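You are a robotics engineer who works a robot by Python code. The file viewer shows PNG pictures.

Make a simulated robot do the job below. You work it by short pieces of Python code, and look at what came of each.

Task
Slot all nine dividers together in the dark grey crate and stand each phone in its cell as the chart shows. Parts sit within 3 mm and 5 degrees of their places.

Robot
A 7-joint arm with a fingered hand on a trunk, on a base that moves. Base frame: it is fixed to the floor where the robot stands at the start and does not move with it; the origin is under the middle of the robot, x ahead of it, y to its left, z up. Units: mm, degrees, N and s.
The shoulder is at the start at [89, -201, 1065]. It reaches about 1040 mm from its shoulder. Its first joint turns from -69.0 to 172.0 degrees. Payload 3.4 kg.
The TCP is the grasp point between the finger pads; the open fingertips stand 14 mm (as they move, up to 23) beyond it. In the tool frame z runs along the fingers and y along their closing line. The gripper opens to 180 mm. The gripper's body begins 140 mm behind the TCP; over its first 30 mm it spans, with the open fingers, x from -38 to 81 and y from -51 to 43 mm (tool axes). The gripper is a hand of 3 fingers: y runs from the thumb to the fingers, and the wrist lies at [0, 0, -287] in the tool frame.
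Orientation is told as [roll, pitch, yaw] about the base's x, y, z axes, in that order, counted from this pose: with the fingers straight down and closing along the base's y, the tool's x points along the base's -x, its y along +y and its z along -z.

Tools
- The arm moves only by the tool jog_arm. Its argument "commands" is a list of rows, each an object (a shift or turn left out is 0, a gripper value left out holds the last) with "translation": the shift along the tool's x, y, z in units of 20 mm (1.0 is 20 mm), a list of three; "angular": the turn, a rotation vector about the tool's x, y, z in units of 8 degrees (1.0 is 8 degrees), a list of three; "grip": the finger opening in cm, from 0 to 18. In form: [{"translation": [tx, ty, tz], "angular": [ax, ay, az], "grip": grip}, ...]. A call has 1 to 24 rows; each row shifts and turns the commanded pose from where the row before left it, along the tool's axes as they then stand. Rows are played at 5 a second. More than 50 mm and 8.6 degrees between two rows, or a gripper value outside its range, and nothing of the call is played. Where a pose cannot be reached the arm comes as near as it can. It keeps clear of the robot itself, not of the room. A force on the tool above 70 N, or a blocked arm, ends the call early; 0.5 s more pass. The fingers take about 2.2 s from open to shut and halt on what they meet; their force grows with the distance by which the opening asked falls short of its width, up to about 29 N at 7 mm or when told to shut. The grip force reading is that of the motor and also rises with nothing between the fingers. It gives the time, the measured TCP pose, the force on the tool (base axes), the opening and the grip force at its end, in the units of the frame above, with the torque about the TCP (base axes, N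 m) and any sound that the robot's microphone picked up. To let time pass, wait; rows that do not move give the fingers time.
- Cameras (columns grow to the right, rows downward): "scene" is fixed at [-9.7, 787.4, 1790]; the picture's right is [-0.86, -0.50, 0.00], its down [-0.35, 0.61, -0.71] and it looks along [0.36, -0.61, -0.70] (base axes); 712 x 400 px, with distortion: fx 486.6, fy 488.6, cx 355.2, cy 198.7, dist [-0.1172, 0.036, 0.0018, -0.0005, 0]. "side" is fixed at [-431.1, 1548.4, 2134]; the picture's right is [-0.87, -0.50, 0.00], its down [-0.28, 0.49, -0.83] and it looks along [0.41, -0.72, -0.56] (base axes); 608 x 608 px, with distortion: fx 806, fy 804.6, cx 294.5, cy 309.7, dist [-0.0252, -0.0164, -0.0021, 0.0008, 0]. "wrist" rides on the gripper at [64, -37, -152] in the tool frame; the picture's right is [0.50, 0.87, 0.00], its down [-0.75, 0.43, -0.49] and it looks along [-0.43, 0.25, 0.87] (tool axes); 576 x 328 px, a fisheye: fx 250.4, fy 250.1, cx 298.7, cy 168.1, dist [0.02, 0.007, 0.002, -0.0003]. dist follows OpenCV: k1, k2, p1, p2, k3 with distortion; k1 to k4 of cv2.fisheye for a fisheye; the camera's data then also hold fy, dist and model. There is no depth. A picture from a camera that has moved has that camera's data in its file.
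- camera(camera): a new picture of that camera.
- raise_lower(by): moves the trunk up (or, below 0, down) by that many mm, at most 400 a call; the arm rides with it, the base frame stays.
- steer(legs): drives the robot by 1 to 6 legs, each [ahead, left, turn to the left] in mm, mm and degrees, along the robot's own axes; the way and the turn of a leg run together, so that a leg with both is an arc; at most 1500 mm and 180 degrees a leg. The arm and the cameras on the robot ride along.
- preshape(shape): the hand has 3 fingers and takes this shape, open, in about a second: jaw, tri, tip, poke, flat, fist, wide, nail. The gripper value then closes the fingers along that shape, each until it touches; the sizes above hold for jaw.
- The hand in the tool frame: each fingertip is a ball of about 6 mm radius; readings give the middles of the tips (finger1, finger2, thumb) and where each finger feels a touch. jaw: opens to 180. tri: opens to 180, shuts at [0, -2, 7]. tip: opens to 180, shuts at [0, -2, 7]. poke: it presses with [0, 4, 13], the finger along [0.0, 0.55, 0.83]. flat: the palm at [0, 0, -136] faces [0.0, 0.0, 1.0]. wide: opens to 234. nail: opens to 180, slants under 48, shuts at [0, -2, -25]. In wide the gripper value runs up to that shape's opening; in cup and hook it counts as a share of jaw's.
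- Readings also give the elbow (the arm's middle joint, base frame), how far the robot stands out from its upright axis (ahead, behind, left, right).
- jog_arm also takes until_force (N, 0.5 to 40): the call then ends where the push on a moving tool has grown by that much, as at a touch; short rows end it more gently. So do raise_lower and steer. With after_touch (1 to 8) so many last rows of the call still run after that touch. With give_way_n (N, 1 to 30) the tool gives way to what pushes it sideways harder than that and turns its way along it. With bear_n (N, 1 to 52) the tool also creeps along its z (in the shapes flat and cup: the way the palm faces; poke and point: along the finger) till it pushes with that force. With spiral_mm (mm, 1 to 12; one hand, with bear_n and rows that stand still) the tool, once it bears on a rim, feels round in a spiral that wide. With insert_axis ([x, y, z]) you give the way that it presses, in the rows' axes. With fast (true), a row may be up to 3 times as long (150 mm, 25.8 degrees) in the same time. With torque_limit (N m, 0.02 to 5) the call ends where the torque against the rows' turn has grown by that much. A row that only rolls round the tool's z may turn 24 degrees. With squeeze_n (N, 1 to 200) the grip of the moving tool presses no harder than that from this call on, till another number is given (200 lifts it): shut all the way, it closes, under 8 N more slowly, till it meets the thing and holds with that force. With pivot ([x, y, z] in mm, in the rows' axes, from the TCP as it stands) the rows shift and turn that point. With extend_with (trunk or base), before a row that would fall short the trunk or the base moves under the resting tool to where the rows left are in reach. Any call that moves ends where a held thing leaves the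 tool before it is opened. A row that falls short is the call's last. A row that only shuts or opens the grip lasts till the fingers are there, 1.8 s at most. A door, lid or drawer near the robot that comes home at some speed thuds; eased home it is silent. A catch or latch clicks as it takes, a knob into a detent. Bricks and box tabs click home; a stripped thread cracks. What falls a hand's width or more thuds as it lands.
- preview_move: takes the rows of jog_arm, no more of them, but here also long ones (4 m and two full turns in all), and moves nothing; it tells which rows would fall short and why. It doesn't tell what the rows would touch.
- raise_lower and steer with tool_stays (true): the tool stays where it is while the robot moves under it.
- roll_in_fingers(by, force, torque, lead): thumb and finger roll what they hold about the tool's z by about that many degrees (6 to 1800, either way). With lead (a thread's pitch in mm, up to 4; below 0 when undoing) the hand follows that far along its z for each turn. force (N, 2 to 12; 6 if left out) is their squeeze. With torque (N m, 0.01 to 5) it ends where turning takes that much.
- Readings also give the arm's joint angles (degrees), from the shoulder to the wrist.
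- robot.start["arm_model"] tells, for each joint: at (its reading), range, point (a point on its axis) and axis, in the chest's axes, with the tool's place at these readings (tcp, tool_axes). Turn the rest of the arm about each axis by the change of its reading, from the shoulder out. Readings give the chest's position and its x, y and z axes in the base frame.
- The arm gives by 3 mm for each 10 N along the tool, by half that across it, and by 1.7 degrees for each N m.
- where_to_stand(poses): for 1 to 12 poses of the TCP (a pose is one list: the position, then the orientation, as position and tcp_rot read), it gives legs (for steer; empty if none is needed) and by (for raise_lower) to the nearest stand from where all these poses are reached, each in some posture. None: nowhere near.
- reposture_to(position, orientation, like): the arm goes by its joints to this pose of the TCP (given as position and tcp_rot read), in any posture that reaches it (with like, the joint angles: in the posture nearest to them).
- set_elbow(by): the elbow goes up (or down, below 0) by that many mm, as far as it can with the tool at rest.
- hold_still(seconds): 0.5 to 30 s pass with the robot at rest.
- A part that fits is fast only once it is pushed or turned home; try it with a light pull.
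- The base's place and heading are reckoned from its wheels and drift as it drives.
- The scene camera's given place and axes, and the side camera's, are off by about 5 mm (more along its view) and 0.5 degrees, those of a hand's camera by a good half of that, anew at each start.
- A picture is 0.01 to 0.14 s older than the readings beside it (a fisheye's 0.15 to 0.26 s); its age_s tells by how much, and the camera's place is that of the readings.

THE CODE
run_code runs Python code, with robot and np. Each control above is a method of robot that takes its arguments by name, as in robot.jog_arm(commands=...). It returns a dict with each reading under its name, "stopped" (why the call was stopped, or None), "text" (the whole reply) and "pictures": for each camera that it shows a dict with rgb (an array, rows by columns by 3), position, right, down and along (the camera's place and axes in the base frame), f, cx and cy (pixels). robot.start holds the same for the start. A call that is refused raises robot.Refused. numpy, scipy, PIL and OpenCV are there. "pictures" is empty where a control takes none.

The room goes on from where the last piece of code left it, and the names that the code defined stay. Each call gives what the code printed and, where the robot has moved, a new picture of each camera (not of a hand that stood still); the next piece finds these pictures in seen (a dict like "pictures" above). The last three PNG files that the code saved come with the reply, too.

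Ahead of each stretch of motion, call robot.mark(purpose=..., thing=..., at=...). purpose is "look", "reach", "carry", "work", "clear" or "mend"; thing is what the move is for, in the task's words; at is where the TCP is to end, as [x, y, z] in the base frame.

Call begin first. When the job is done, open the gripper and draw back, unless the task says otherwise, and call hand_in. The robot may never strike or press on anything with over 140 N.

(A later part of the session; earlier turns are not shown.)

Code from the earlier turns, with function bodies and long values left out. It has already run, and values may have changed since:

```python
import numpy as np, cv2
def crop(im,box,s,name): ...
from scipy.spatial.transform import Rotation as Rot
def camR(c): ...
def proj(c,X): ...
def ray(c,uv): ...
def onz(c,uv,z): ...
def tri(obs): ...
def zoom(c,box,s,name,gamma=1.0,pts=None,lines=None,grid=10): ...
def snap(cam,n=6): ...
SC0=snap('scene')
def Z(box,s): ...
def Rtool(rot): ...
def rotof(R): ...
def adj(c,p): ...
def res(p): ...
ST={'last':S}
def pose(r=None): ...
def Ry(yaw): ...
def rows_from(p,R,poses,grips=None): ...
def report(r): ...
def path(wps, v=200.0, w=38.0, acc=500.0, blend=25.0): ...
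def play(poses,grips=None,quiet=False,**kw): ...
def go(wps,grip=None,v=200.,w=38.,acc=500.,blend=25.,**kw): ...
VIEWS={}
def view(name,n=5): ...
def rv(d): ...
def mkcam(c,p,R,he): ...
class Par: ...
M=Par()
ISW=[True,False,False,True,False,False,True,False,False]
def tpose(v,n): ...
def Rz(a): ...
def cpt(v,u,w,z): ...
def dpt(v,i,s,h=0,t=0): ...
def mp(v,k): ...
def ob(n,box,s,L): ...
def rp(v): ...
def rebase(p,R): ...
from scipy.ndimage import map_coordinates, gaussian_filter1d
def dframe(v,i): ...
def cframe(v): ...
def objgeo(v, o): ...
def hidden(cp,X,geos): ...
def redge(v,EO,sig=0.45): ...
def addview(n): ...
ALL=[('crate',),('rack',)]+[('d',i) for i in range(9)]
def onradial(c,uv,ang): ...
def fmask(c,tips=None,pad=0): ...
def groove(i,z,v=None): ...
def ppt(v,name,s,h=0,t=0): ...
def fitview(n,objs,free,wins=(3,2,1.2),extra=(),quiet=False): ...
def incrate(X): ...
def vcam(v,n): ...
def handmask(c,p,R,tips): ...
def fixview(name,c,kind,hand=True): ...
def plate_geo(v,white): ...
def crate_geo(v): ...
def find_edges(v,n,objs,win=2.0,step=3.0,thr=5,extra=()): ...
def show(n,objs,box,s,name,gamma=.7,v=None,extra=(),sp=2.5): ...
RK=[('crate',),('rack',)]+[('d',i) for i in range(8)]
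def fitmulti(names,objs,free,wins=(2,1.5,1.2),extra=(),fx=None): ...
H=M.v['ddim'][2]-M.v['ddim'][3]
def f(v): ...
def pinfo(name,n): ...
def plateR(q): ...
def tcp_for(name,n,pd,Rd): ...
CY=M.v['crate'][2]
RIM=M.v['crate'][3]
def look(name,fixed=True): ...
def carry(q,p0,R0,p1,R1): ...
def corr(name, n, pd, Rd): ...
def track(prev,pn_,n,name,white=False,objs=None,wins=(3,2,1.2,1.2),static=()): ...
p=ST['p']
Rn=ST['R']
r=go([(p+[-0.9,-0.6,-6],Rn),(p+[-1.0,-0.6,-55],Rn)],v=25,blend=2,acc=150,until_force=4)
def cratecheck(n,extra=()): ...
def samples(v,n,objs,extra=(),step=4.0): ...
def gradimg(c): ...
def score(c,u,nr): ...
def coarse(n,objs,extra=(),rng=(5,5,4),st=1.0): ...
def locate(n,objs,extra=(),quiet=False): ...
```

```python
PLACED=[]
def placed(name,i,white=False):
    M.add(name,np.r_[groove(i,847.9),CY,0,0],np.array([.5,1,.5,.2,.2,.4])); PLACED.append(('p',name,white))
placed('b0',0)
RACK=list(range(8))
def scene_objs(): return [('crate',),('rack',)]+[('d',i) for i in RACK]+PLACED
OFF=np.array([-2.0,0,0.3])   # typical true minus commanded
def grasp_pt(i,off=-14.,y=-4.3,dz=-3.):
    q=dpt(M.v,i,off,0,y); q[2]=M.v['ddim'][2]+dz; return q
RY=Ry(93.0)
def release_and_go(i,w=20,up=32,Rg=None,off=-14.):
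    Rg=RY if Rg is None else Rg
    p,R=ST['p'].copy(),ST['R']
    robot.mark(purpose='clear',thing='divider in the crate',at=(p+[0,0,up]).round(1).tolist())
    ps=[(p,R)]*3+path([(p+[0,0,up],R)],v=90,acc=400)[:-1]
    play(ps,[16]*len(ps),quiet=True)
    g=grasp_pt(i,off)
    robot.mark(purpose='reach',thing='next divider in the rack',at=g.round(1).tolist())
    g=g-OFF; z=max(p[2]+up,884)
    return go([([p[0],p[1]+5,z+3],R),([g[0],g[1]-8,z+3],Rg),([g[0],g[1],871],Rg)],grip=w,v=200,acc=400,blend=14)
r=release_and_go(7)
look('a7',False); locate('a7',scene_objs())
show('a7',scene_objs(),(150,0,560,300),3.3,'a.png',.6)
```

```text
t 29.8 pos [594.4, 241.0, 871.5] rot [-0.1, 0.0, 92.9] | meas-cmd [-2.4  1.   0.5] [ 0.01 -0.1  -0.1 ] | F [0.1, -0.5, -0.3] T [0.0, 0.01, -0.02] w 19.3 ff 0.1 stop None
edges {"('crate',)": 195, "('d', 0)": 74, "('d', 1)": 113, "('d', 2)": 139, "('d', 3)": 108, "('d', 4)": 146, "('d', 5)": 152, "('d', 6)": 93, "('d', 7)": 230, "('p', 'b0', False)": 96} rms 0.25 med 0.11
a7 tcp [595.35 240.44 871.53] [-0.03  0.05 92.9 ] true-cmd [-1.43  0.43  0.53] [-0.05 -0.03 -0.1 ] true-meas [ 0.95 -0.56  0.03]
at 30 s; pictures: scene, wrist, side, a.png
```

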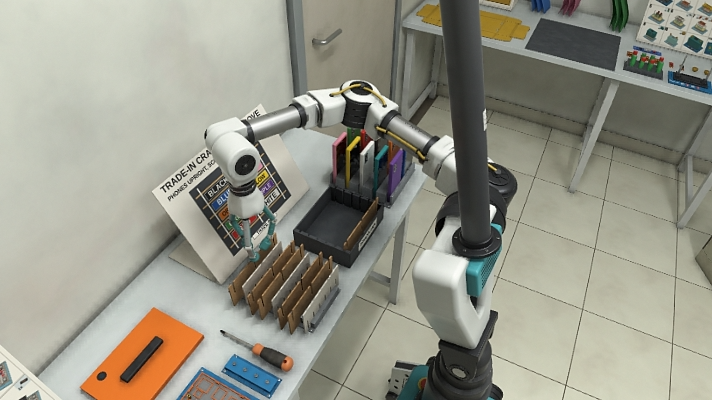

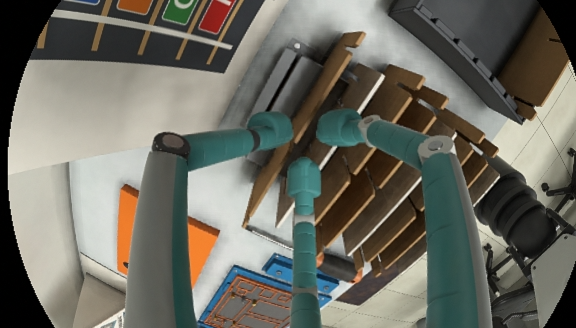

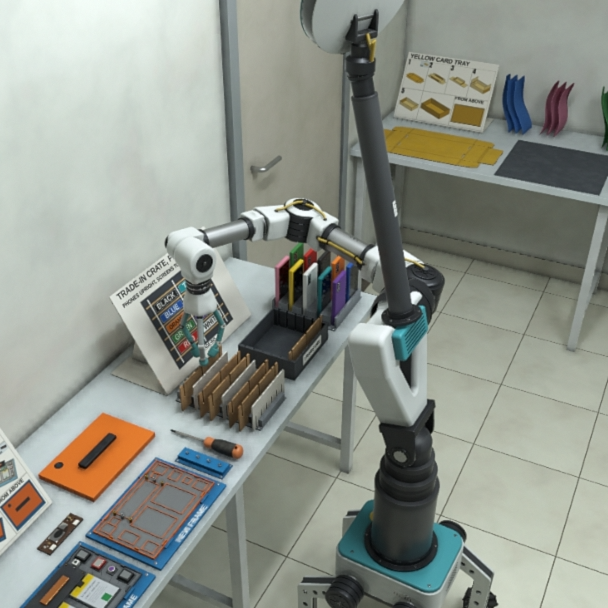

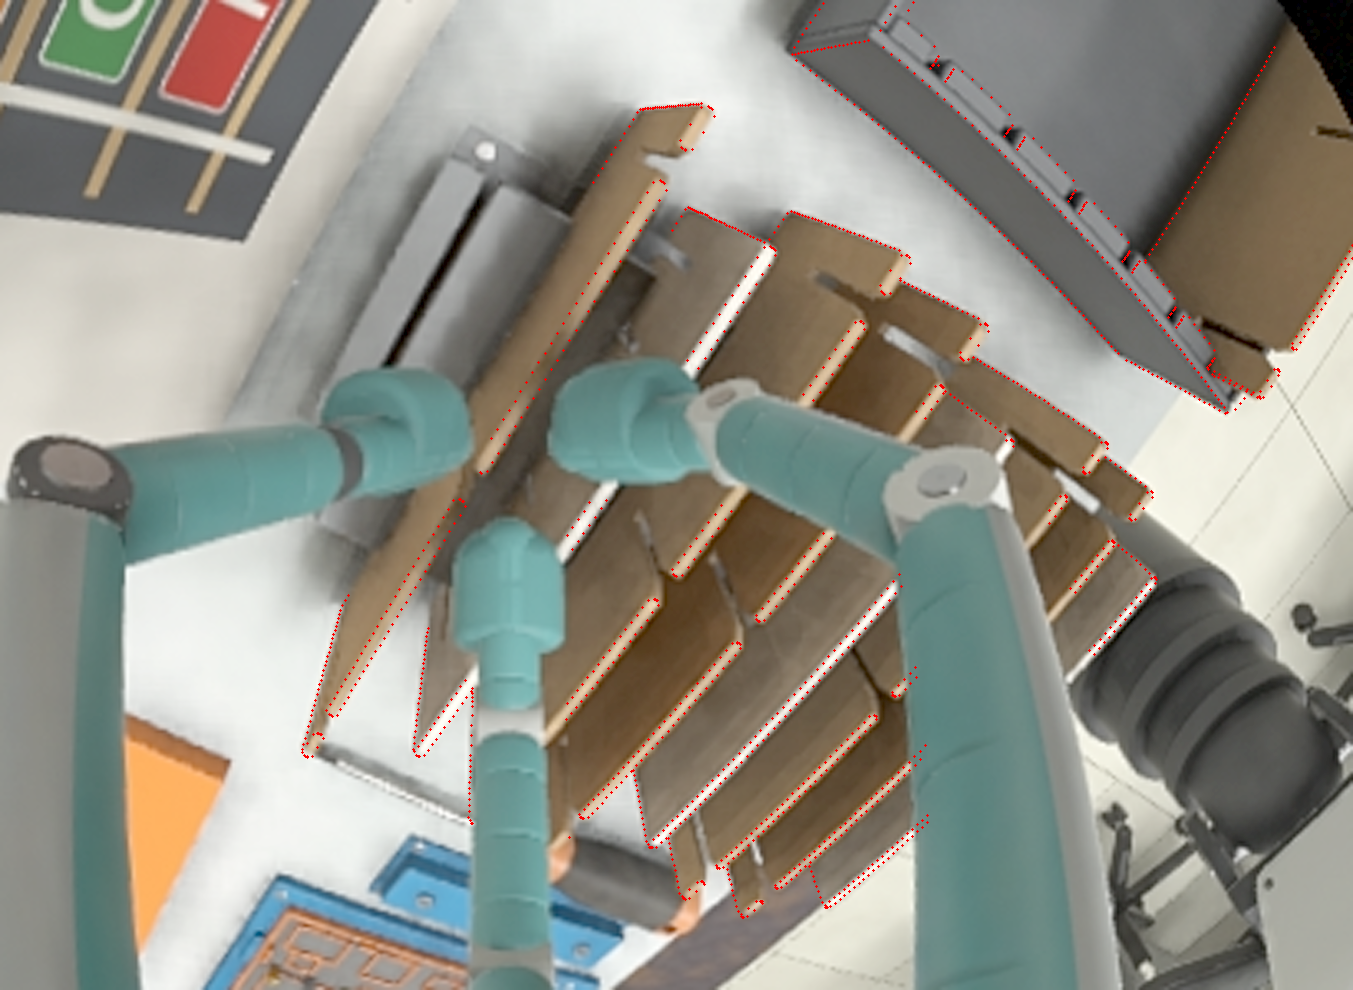

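```python
def descend_grip(i,tag,off=-14.,y=-4.3,dz=-3.,sq=12,w=None,R=None):
    g=grasp_pt(i,off,y,dz); p,_=tpose(M.v,'a'+tag); e=p-ST['p']; R=ST['R'] if R is None else R
    t=g-e*np.array([.7,1,1])
    r=go([([t[0],t[1],ST['p'][2]-6],R),(t,R)],grip=w,v=25,acc=200,blend=2,until_force=4)
    if r['stopped']: return r
    look('g'+tag,False); p,_=locate('g'+tag,scene_objs())
    d=g-p; d[2]=0; d[1]=0; print('shift',d.round(2))
    if abs(d[0])<0.5: d[0]=0
    q=ST['p']+d
    r=play([(q,R)]*4,[None,0,0,0] if abs(d[0])>1 else [0,0,0,0],squeeze_n=sq); print(r['fingertips'],r.get('touch'))
    return r
def heldfit(i,tag):
    look('h'+tag,False); RACK.remove(i); name='q'+tag
    M.add(name,np.r_[dpt(M.v,i,0),M.v[f'd{i}'][2],0,0],5)
    p,R=locate('h'+tag,scene_objs(),[('p',name,ISW[i])])
    M.pr[name]=(M.v[name].copy(),np.array([5,2,.3,3,.1,5]))
    fitview('h'+tag,[('p',name,ISW[i])],[name],wins=(3,2,1.2),extra=scene_objs())
    print('plate',M.v[name].round(2),'in tool',((M.v[name][:3]-p)@R).round(2))
r=descend_grip(7,'7')
heldfit(7,'7')
zoom(VIEWS['h7'],(200,0,440,260),5,'c.png',0.7)
```

```text
t 31.8 pos [595.2, 240.5, 844.6] rot [-0.1, 0.0, 92.9] | meas-cmd [-0.6  0.9  1.2] [ 0.01 -0.1  -0.1 ] | F [0.1, 0.0, 0.1] T [-0.01, 0.01, 0.01] w 19.3 ff 0.1 stop None
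edges {"('crate',)": 197, "('d', 0)": 71, "('d', 1)": 108, "('d', 2)": 145, "('d', 3)": 105, "('d', 4)": 165, "('d', 5)": 176, "('d', 6)": 104, "('d', 7)": 250, "('p', 'b0', False)": 65} rms 0.24 med 0.11
g7 tcp [595.43 240.52 843.17] [-0.2  -0.02 92.92] true-cmd [-0.34  0.94 -0.2 ] [ 0.03 -0.2  -0.08] true-meas [ 0.23  0.02 -1.43]
shift [-0.66  0.    0.  ]
t 33.5 pos [595.1, 240.4, 844.4] rot [-0.1, 0.0, 92.9] | meas-cmd [-0.   0.8  1. ] [ 0.01 -0.1  -0.1 ] | F [-0.6, 0.0, 0.8] T [-0.01, -0.01, 0.02] w 2.2 ff 11.7 stop None
[[4.2, 3.9, 7.1], [-3.8, 4.3, 7.1], [0.0, -6.9, 7.1]] [[2.8, 1.9, 7.7], [-1.5, 2.1, 7.2], [-0.1, -2.9, 6.7]]
edges {"('crate',)": 197, "('d', 0)": 72, "('d', 1)": 114, "('d', 2)": 154, "('d', 3)": 92, "('d', 4)": 135, "('d', 5)": 149, "('d', 6)": 104, "('p', 'b0', False)": 60} rms 0.25 med 0.11
h7 tcp [595.1  240.43 842.62] [-0.19  0.02 92.96] true-cmd [-0.01  0.85 -0.75] [-0.01 -0.19 -0.04] true-meas [-0.    0.03 -1.78]
edges {"('p', 'q7', False)": 225} rms 0.25 med 0.15
plate [597.52 253.73 846.81   3.01  -0.13  -0.35] in tool [-13.16  -3.12  -4.18]
at 34 s; pictures: scene, wrist, side, c.png
```

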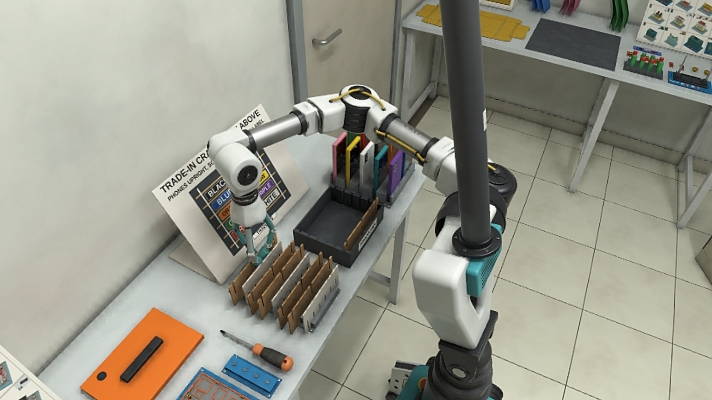

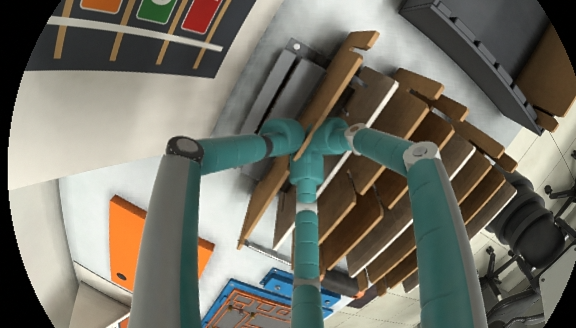

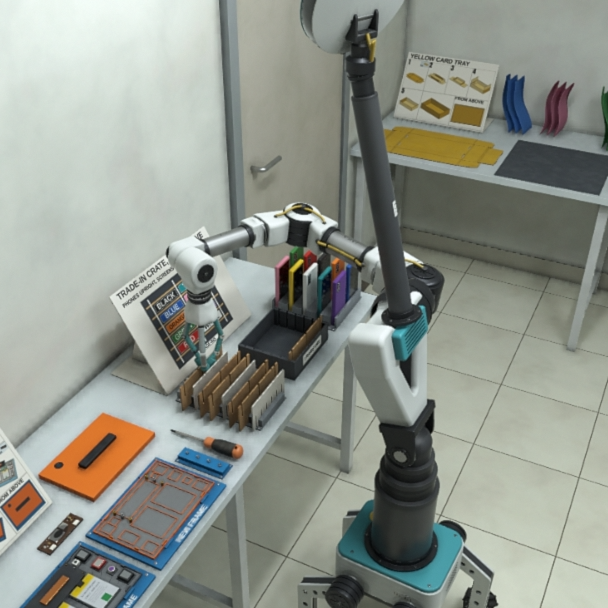

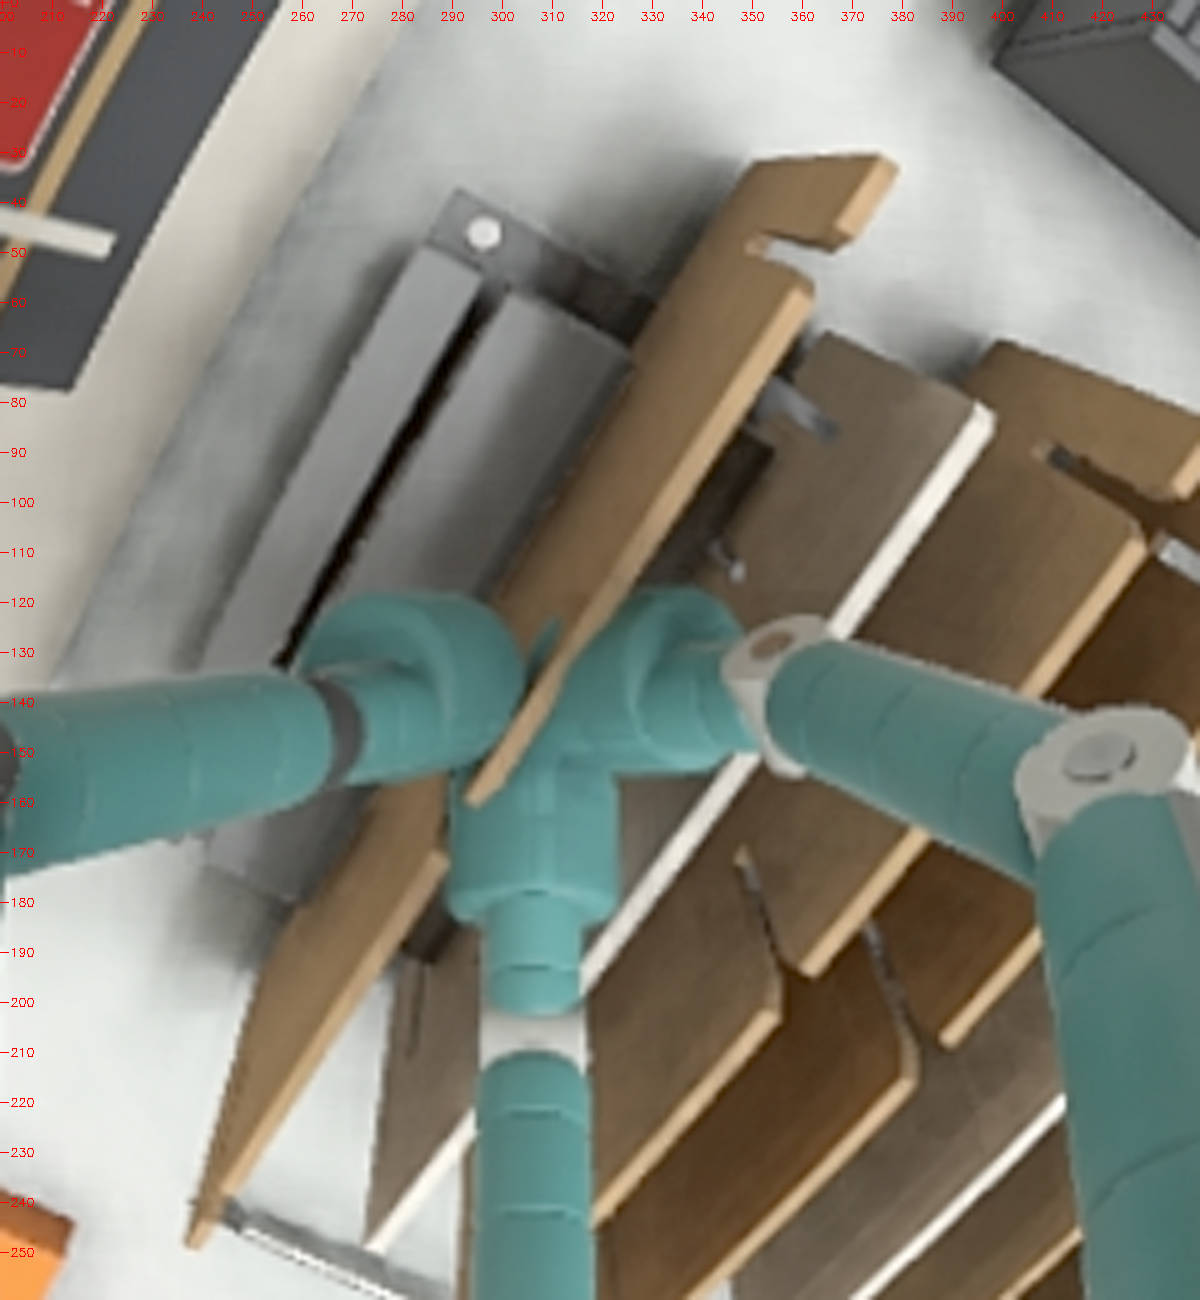

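```python
def carry_to(tag,pd,Rd,thing,off=np.array([-3.0,-0.3,0.3]),zt=None):
    n='h'+tag; pn,Rn=tcp_for('q'+tag,n,pd,Rd); p0,R0_=tpose(M.v,n)
    Rc=Rn@R0_.T@ST['R']; Rc=Ry(rotof(Rc)[2]+0) if np.abs(rotof(Rc)[:2]).max()<0.6 else Rc
    pn=pn-off; p=ST['p']; z=zt or p[2]+97
    robot.mark(purpose='carry',thing=thing,at=pn.round(1).tolist())
    a=path([(p+[0,0,34],ST['R'])],v=70,acc=250); 
    ps=path([([p[0],p[1],z],ST['R']),([pn[0],pn[1],z],Rc),(pn,Rc)],v=160,acc=220,blend=16)
    r=play(ps); print(r['fingertips'],r.get('touch')); return r
def track(prev,pn_,n,name,white=False,wins=(3,2,1.2,1.2),pic=True):
    objs=scene_objs(); look(n)
    M.add(name,carry(M.v[pn_],*tpose(M.v,prev),*tpose(M.v,n)),10)
    locate(n,objs,[('p',name,white)])
    M.add(name,carry(M.v[pn_],*tpose(M.v,prev),*tpose(M.v,n)),np.array([5,1.5,1.5,3,1.5,5]))
    print('carried',M.v[name].round(2))
    fitmulti([n,'sc'+n,'sd'+n],[('p',name,white)],[name],wins=wins,extra=objs)
    p,R=tpose(M.v,n); print('plate',M.v[name].round(2),M.sd[name].round(2),'in tool',((M.v[name][:3]-p)@R).round(2))
    LL=M.v['ddim'][1 if white else 0]/2
    for s in(-1,1): print('bottom corner',incrate(ppt(M.v,name,s*LL,H)),'top',incrate(ppt(M.v,name,s*LL,0)))
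    if pic: show(n,objs+[('p',name,white)],(160,0,440,270),4.5,'a.png',.6)
r=carry_to('7',groove(1,RIM+7+H),Rz(CY),'brown divider 2')
track('h7','q7','c7a','q7a')
```

```text
t 37.4 pos [453.7, -12.5, 911.1] rot [0.2, 0.0, 92.9] | meas-cmd [-2.6  0.9  1.8] [-0.01  0.2  -0.17] | F [-0.4, -0.2, -0.8] T [0.02, -0.01, 0.0] w 1.3 ff 12.4 stop None
[[3.9, 2.0, 6.6], [-4.1, 2.6, 7.1], [0.0, -6.9, 7.1]] [[2.0, 0.9, 7.2], [-1.7, 1.3, 7.1], [-0.3, -3.8, 6.5]]
edges {"('crate',)": 268, "('d', 0)": 104, "('d', 1)": 70, "('d', 2)": 84, "('d', 3)": 38, "('d', 6)": 87, "('p', 'b0', False)": 105} rms 0.39 med 0.24
c7a tcp [451.39 -14.58 910.82] [ 0.62 -0.14 92.82] true-cmd [-4.92 -1.21  1.52] [ 0.11  0.63 -0.25] true-meas [-2.31 -2.08 -0.28]
carried [453.9   -1.29 915.     2.87   0.03   0.46]
{('c7a', 'q7a'): (231, 0.11), ('scc7a', 'q7a'): (64, 0.14), ('sdc7a', 'q7a'): (65, 0.26)}
plate [454.71  -0.59 915.34   2.69  -1.44   1.26] [0.07 0.14 0.25 0.04 0.16 0.06] in tool [-13.83  -3.96  -4.53]
bottom corner [ -44.32 -102.49   11.11] top [ -42.54 -100.49   90.97]
bottom corner [-43.01  98.18   6.07] top [-41.23 100.17  85.94]
at 37 s; pictures: scene, wrist, side, a.png
```

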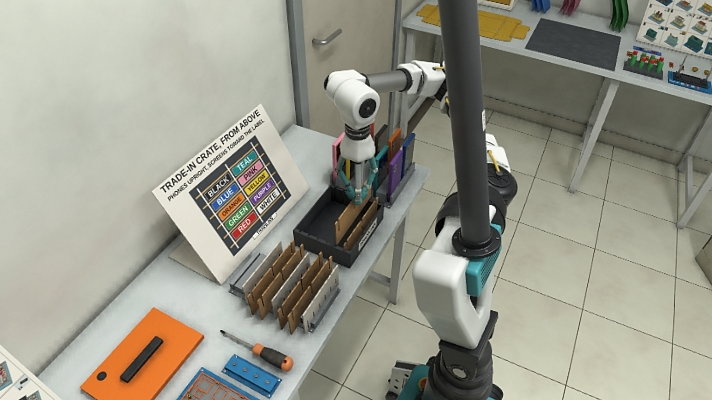

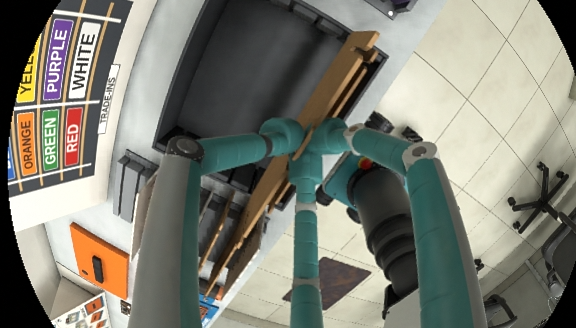

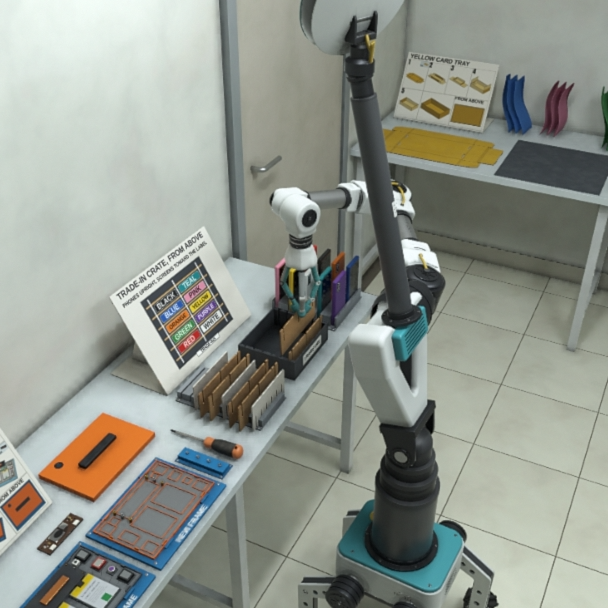

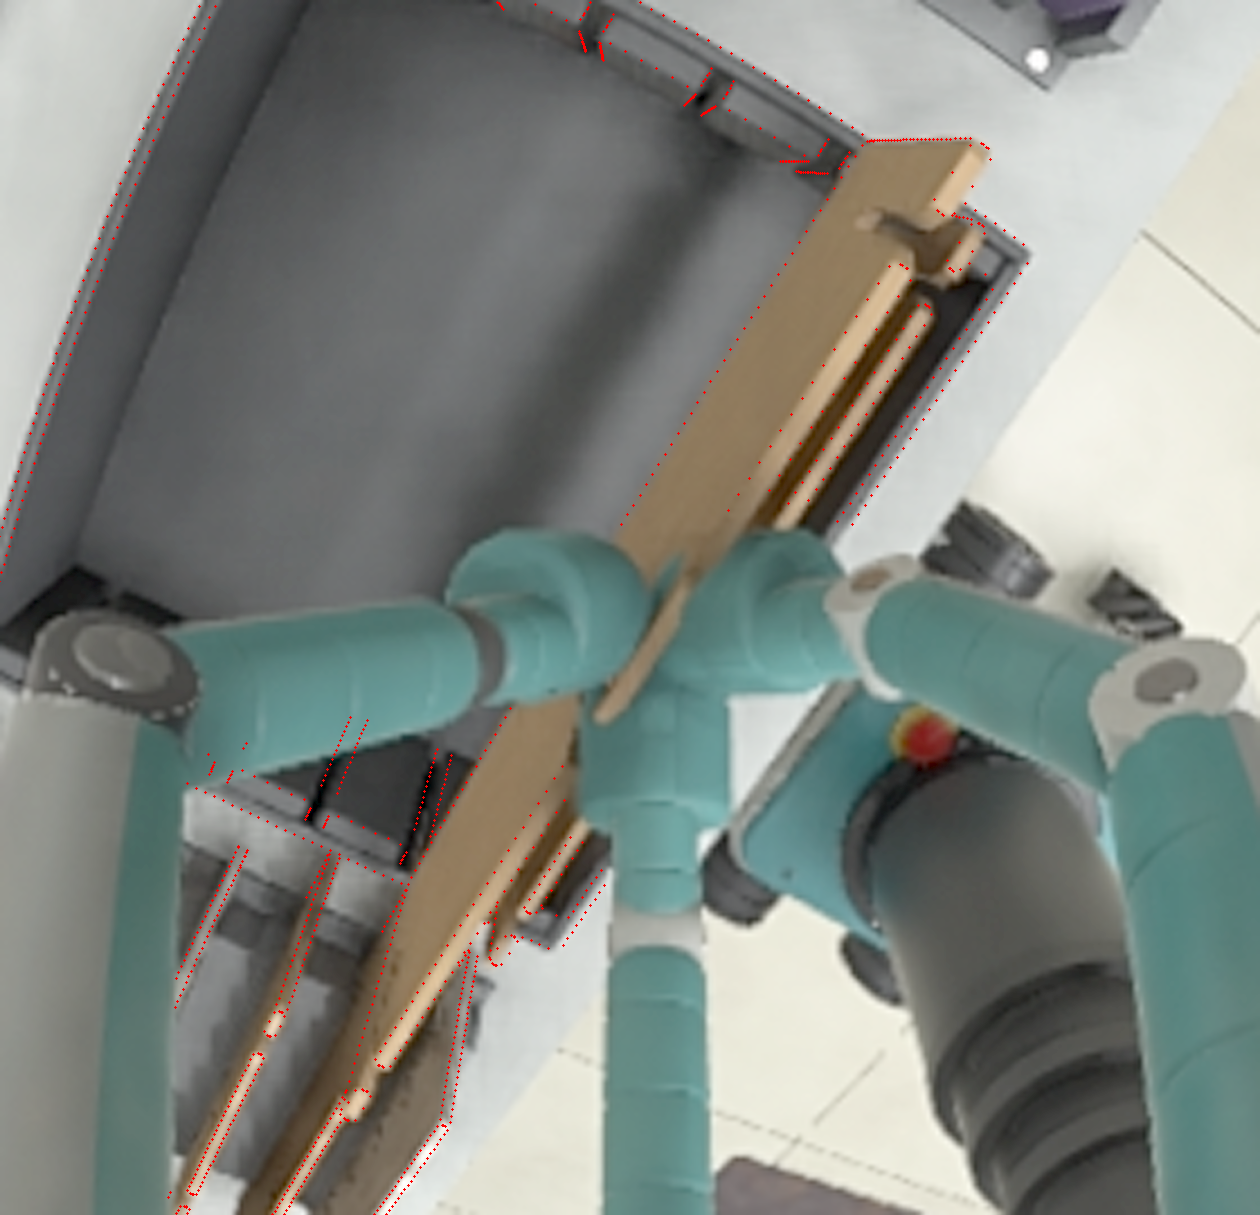

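```python
def jointfit(n,name,white=False,wins=(1.5,1.2,1.0),fixed=True):
    objs=scene_objs()+([('p',name,white)] if name else [])
    M.pr['crate']=(M.v['crate'].copy(),np.array([1,1,.4,.01,.01]))
    fr=['v'+n,'crate']+[o[1] for o in PLACED]+([name] if name else [])
    for w_ in wins:
        EW=find_edges(M.v,n,objs,win=w_,step=2.0)
        EF=sum([find_edges(M.v,k+n,[('crate',)]+PLACED+([('p',name,white)] if name else []),win=w_*.7,step=2.0,extra=objs[1:]) for k in('sc','sd')],[]) if fixed else []
        M.solve(lambda v:np.r_[redge(v,EW,.5),redge(v,EF,1.0) if EF else []],fr,nfev=8)
    p,R=tpose(M.v,n); c=VIEWS[n]
    print({(x['o'][1] if len(x['o'])>1 else 'c'):(len(x['t']),float(np.median(np.abs(redge(M.v,[x],1))).round(2))) for x in EW})
    print(n,'tcp',p.round(2),rotof(R).round(2),'true-cmd',(p-c['cp']).round(2),(np.degrees(Rot.from_matrix(R@c['cR'].T).as_rotvec())).round(2),'crate',M.v['crate'][:3].round(2))
    if name:
        print('plate',M.v[name].round(2),'in tool',((M.v[name][:3]-p)@R).round(2)); LL=M.v['ddim'][1 if white else 0]/2
        for s in(-1,1): print('bottom corner',incrate(ppt(M.v,name,s*LL,H)),'top',incrate(ppt(M.v,name,s*LL,0)))
M.v['vc7a']=np.r_[np.array([453.2,-13.6,910.3])-VIEWS['c7a']['mp'],0,0,0]; M.v['crate'][0]+=0.3
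M.v['q7a'][0]+=1.0; M.v['q7a'][5]-=.4
jointfit('c7a','q7a',wins=(2,1.5,1.2,1.0)); print(incrate(M.v['b0'][:3]),M.v['b0'].round(2))
show('c7a',scene_objs()+[('p','q7a',False)],(100,0,420,300),4.2,'a.png',.6)
```

```text
{'c': (197, 0.18), 0: (96, 0.17), 1: (79, 0.18), 2: (79, 0.2), 3: (33, 0.19), 4: (1, 0.69), 6: (88, 0.24), 'b0': (65, 0.24), 'q7a': (233, 0.11)}
c7a tcp [451.97 -13.92 911.14] [-0.07  0.08 93.2 ] true-cmd [-4.34 -0.55  1.84] [-0.07 -0.07  0.13] crate [495.69   2.19   3.11]
plate [454.93  -0.19 914.7    2.99  -1.37   0.52] in tool [-13.54  -3.73  -3.58]
bottom corner [ -41.76 -102.41   10.34] top [ -41.03 -100.5    90.22]
bottom corner [-41.36  98.27   5.53] top [-40.63 100.18  85.41]
[-68.43  -1.59  22.24] [427.45  -3.11 849.13   2.96  -0.12  -0.03]
at 37 s; pictures: a.png
```

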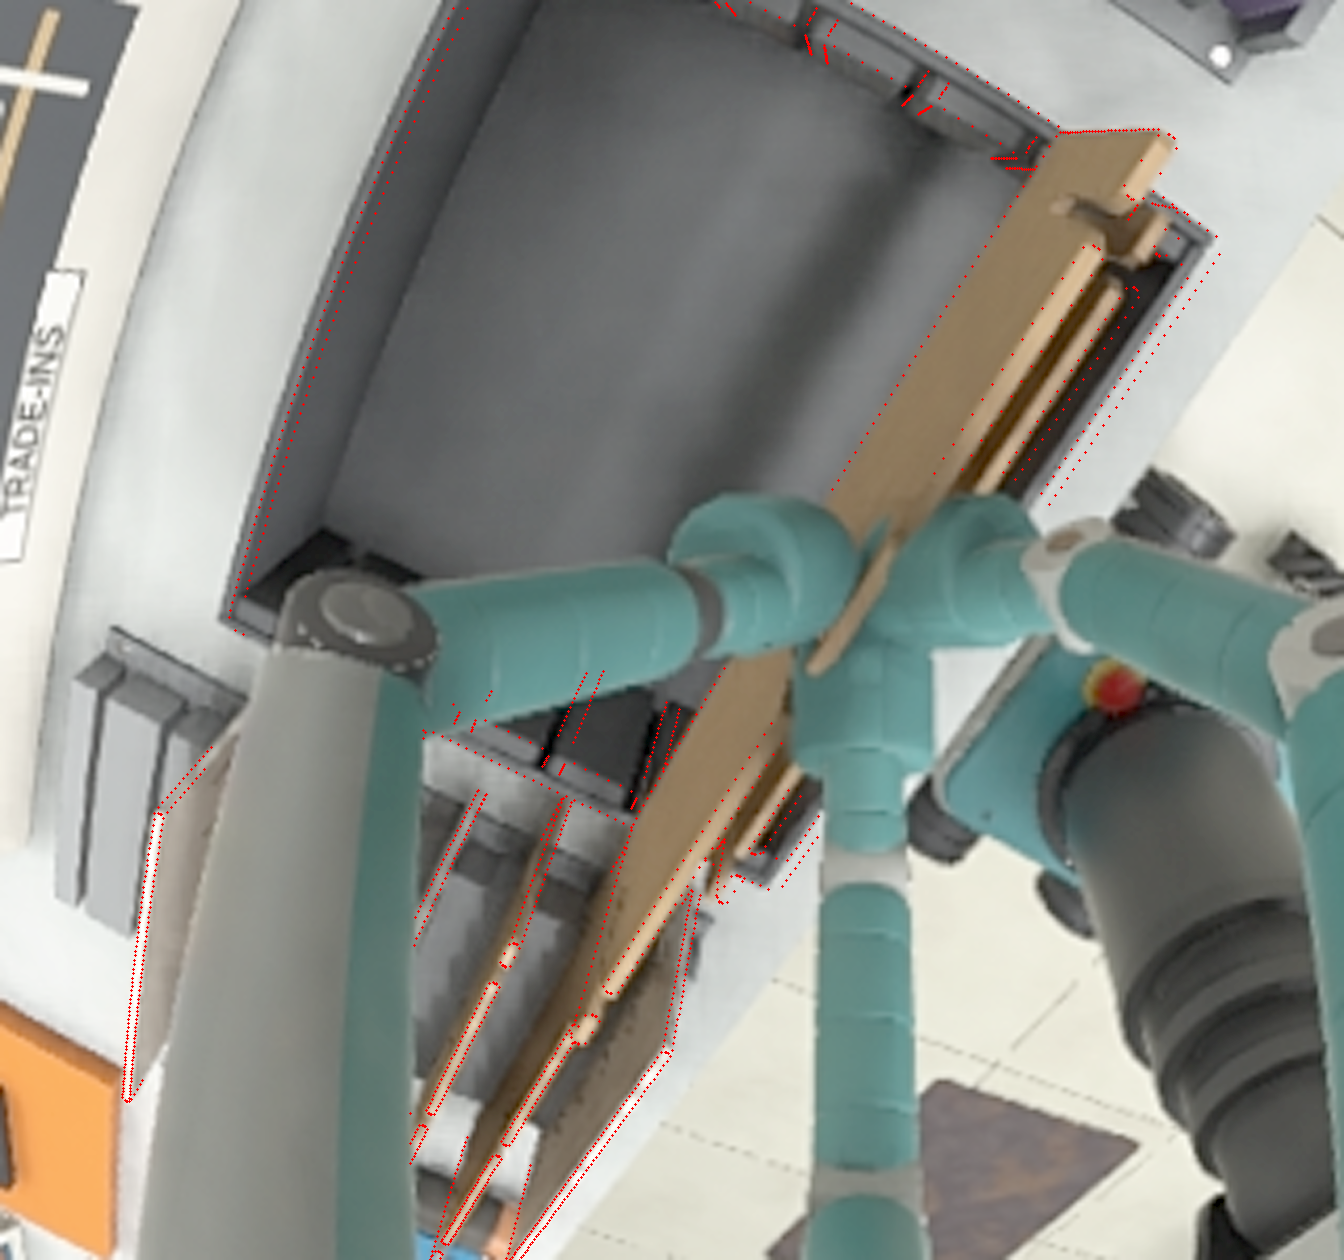

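```python
M.v['crate'][:3]=[496.52,1.82,3.08]; M.v['b0']=M.pr['b0'][0].copy()
ex=[('p','q7a',False)]
locate('c7a',[('crate',)]+PLACED,ex)
show('c7a',scene_objs()+[('p','q7a',False)],(100,0,420,300),4.2,'a.png',.6)
locate('c7a',[('rack',)]+[('d',i) for i in RACK],ex+[('crate',)]+PLACED)
print('crate shift',cratecheck('scc7a',scene_objs()[1:]+ex),cratecheck('sdc7a',scene_objs()[1:]+ex),cratecheck('sd0',ALL[1:]))
d=np.abs(VIEWS['scc7a']['rgb'].astype(int)-SC0['rgb']).clip(0,60)*4
crop(d.astype(np.uint8),(210,175,395,345),5,'b.png')
```

```text
edges {"('crate',)": 286, "('p', 'b0', False)": 103} rms 0.33 med 0.26
c7a tcp [451.28 -14.44 911.36] [ 0.68  0.06 93.28] true-cmd [-5.02 -1.07  2.06] [-0.09  0.68  0.21] true-meas [-2.42 -1.94  0.26]
edges {"('d', 0)": 100, "('d', 1)": 76, "('d', 2)": 79, "('d', 3)": 36, "('d', 6)": 85} rms 0.26 med 0.12
c7a tcp [451.39 -14.35 911.05] [ 0.17 -0.02 92.97] true-cmd [-4.92 -0.98  1.75] [ 0.01  0.17 -0.1 ] true-meas [-2.31 -1.85 -0.05]
crate shift [ 1.68  0.59 -0.07] [ 1.88  0.12 -0.31] [ 0.14 -0.15 -0.07]
at 37 s; pictures: a.png, b.png
```

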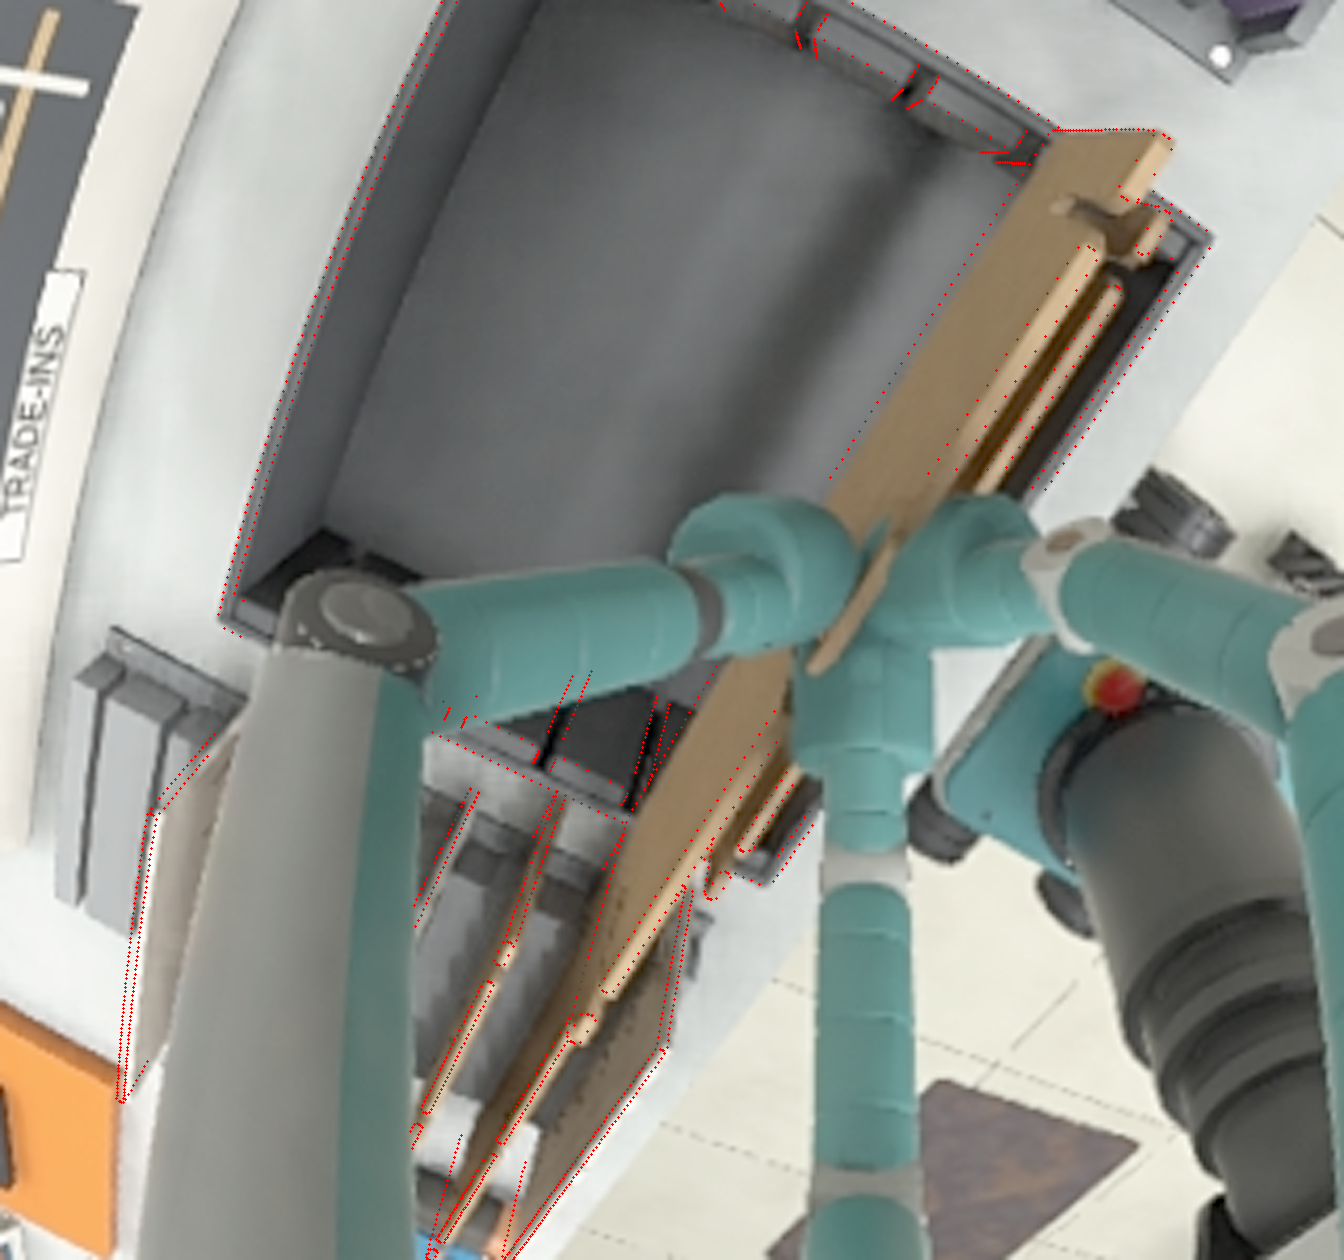

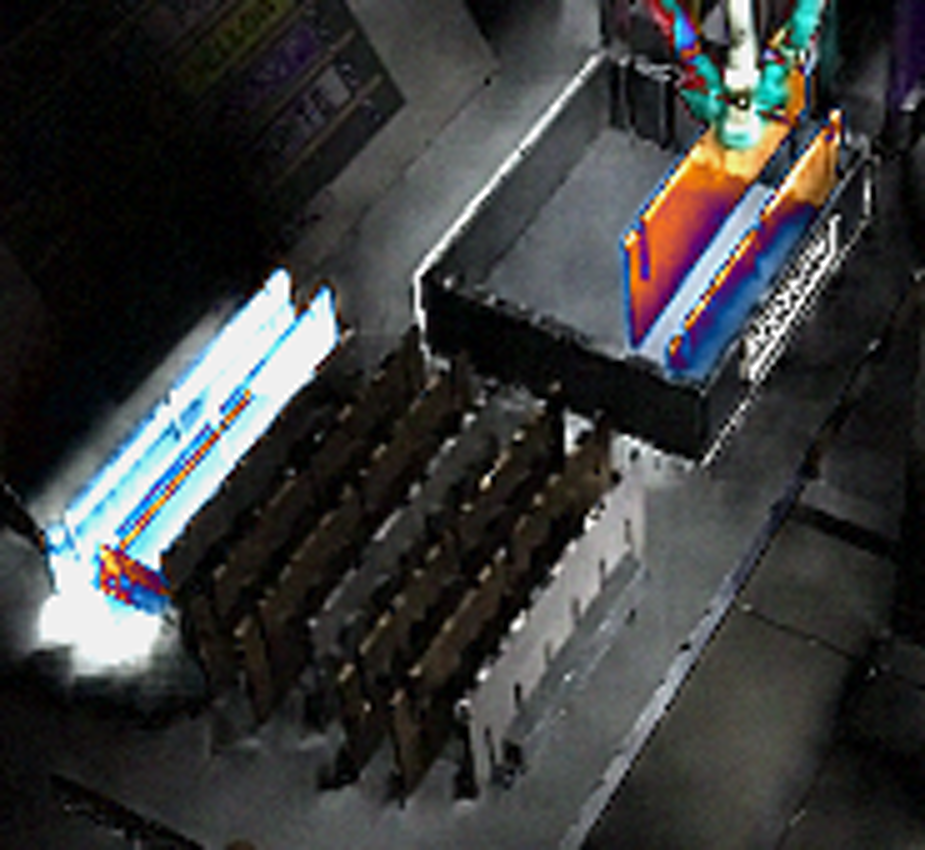

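```python
_objgeo0=objgeo
def objgeo(v,o):
    if o[0]=='in':
        q=v[o[1]]; oc,Rc=cframe(v); return (oc+Rc@q[:3],Rc@plateR(q))+plate_geo(v,o[2])
    return _objgeo0(v,o)
PLACED=[]
def placed(name,i=None,white=False,vv=0.):
    M.add(name,[(i-2.5)*M.v['cdim'][2],0,21.0,0,0,0] if not white else [0,vv,21.0,90,0,0],np.array([.4,1,.4,.15,.1,.4]) if not white else np.array([.5,1,.5,.3,.1,.4])); PLACED.append(('in',name,white))
placed('b0',0)
def crate_from_fixed(n,extra):
    M.pr['crate']=(M.v['crate'].copy(),np.array([4,4,2,.01,.01]))
    for w_ in(1.5,1.0,.8):
        EO=sum([find_edges(M.v,k+n,[('crate',)],win=w_,step=2,extra=extra) for k in('sc','sd')],[]); M.solve(lambda v:redge(v,EO,.7),['crate'],nfev=8)
    print('crate (fixed cams)',M.v['crate'][:3].round(2))
def track(prev,pn_,n,name,white=False,pic=True,new=True):
    objs=scene_objs(); 
    if new: look(n)
    held=[('p',name,white)]
    M.add(name,carry(M.v[pn_],*tpose(M.v,prev),*tpose(M.v,n)),10)
    crate_from_fixed(n,objs[1:]+held)
    locate(n,objs,held)
    M.add(name,carry(M.v[pn_],*tpose(M.v,prev),*tpose(M.v,n)),np.array([5,1.5,1.5,3,1.5,5]) )
    if white: M.pr[name]=(M.pr[name][0],np.array([2,2,1.5,3,1.5,5]))
    fitmulti([n,'sc'+n,'sd'+n],held,[name],wins=(3,2,1.2),extra=objs)
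    jointfit(n,name,white,wins=(1.2,1.0))
    if pic: show(n,objs+held,(100,0,420,300),4.2,'a.png',.6)
track('h7','q7','c7a','q7a',new=False)
```

```text
crate (fixed cams) [498.17   2.31   2.96]
edges {"('crate',)": 294, "('d', 0)": 96, "('d', 1)": 81, "('d', 2)": 79, "('d', 3)": 38, "('d', 6)": 85, "('in', 'b0', False)": 99} rms 0.32 med 0.22
c7a tcp [452.48 -14.15 911.  ] [ 0.46 -0.06 93.13] true-cmd [-3.83 -0.78  1.7 ] [0.04 0.46 0.06] true-meas [-1.22 -1.65 -0.1 ]
{('c7a', 'q7a'): (233, 0.11), ('scc7a', 'q7a'): (61, 0.14), ('sdc7a', 'q7a'): (63, 0.32)}
{'c': (294, 0.2), 0: (101, 0.11), 1: (78, 0.11), 2: (78, 0.15), 3: (35, 0.2), 6: (88, 0.13), 'b0': (102, 0.08), 'q7a': (233, 0.1)}
c7a tcp [451.54 -13.95 911.25] [ 0.17  0.04 93.01] true-cmd [-4.77 -0.58  1.95] [-0.05  0.17 -0.06] crate [498.03   2.24   2.83]
plate [454.63  -0.14 915.11   2.82  -1.42   0.77] in tool [-13.62  -3.8   -3.88]
bottom corner [ -44.54 -102.55   10.83] top [ -43.46 -100.57   90.7 ]
bottom corner [-44.54  98.13   5.86] top [-43.46 100.1   85.74]
at 37 s; pictures: a.png
```

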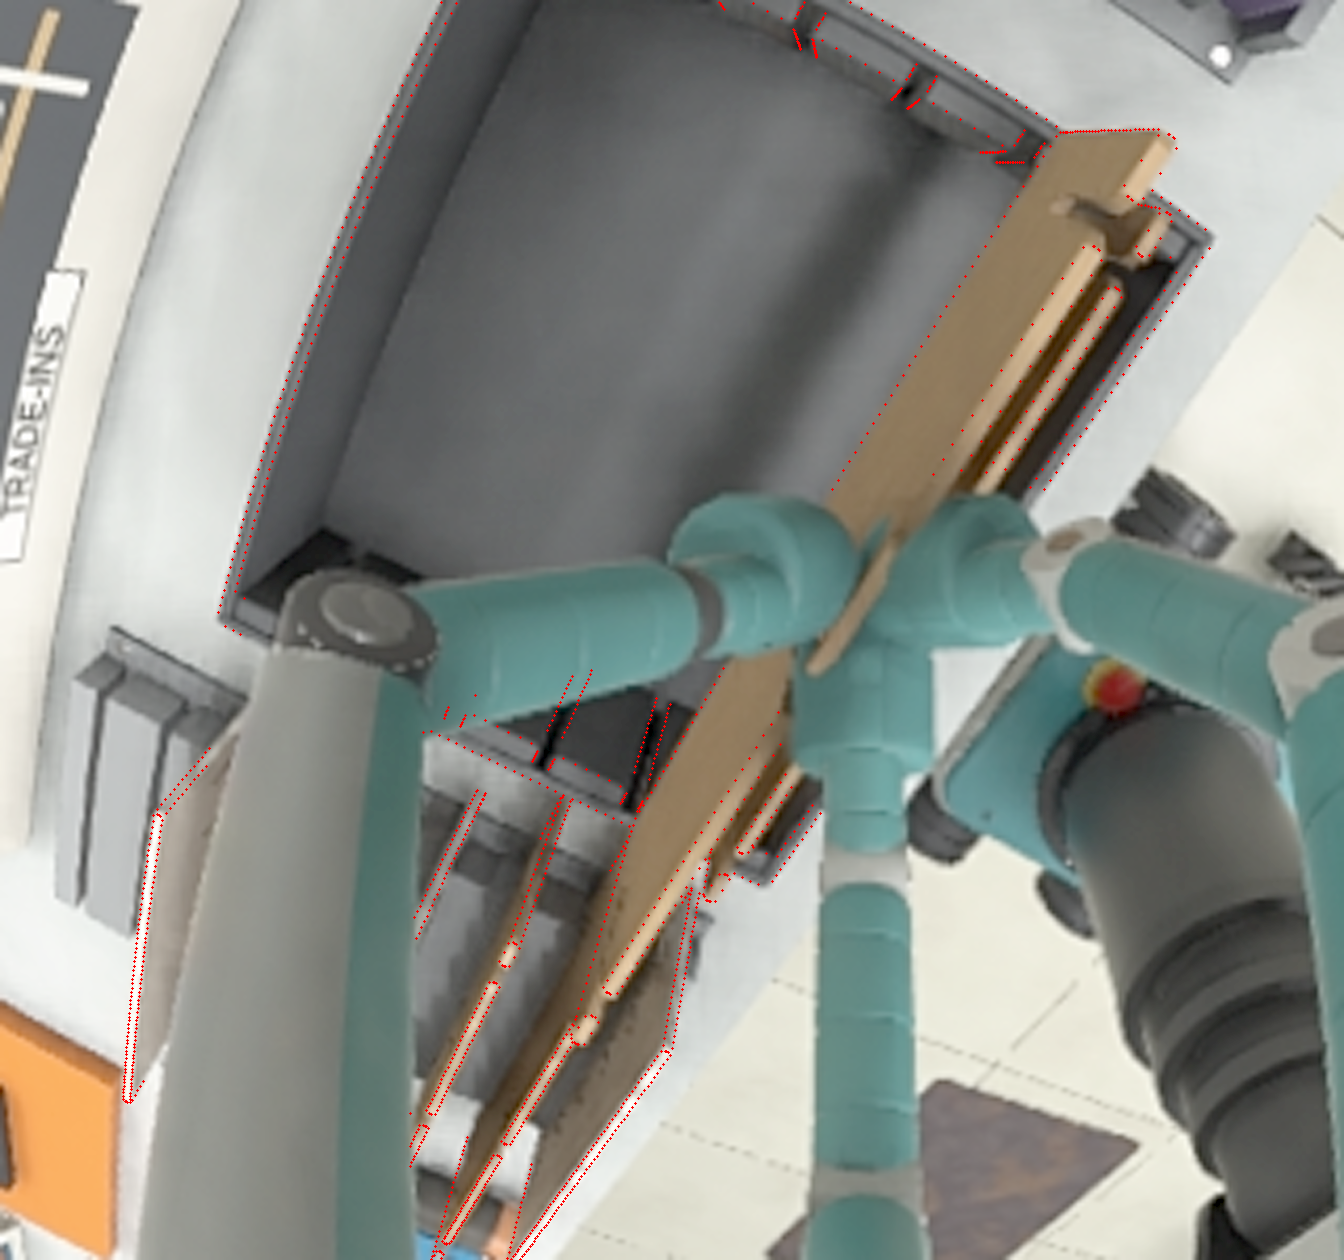

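```python
def CYaw(): return M.v['crate'][2]
pn,Rn=corr('q7a','c7a',groove(1,RIM+2.0+H),Rz(CYaw()))
r=go([(pn,Rn)],v=15,w=5,acc=60,until_force=3)
track('c7a','q7a','c7b','q7b')
```

```text
t 38.9 pos [456.9, -13.1, 903.8] rot [-0.4, -1.5, 92.8] | meas-cmd [-2.1 -0.2  1.2] [ 0.07  0.38 -0.27] | F [0.7, -0.5, -0.3] T [0.0, 0.04, -0.02] w 1.7 ff 11.7 stop None
crate (fixed cams) [498.15   2.3    2.87]
edges {"('crate',)": 297, "('d', 0)": 107, "('d', 1)": 93, "('d', 2)": 90, "('d', 3)": 44, "('d', 4)": 6, "('d', 6)": 78, "('in', 'b0', False)": 104} rms 0.31 med 0.17
c7b tcp [455.24 -13.58 902.92] [-0.57 -1.41 93.  ] true-cmd [-3.72 -0.68  0.32] [-0.01  0.21 -0.08] true-meas [-1.66 -0.48 -0.88]
{('c7b', 'q7b'): (237, 0.12), ('scc7b', 'q7b'): (57, 0.13), ('sdc7b', 'q7b'): (62, 0.27)}
{'c': (303, 0.2), 0: (108, 0.16), 1: (82, 0.11), 2: (91, 0.14), 3: (43, 0.22), 4: (6, 0.15), 6: (78, 0.15), 'b0': (109, 0.09), 'q7b': (237, 0.13)}
c7b tcp [454.78 -13.7  902.88] [-0.67 -1.39 92.92] true-cmd [-4.18 -0.8   0.29] [-0.02  0.11 -0.16] crate [497.92   2.08   2.78]
plate [457.92  -0.07 907.61   3.02   0.16   0.  ] in tool [-13.56  -3.88  -4.35]
bottom corner [ -39.65 -100.35    0.53] top [ -39.64 -100.57   80.43]
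bottom corner [-40.48 100.39   1.09] top [-40.47 100.16  81.  ]
at 39 s; pictures: scene, wrist, side, a.png
```

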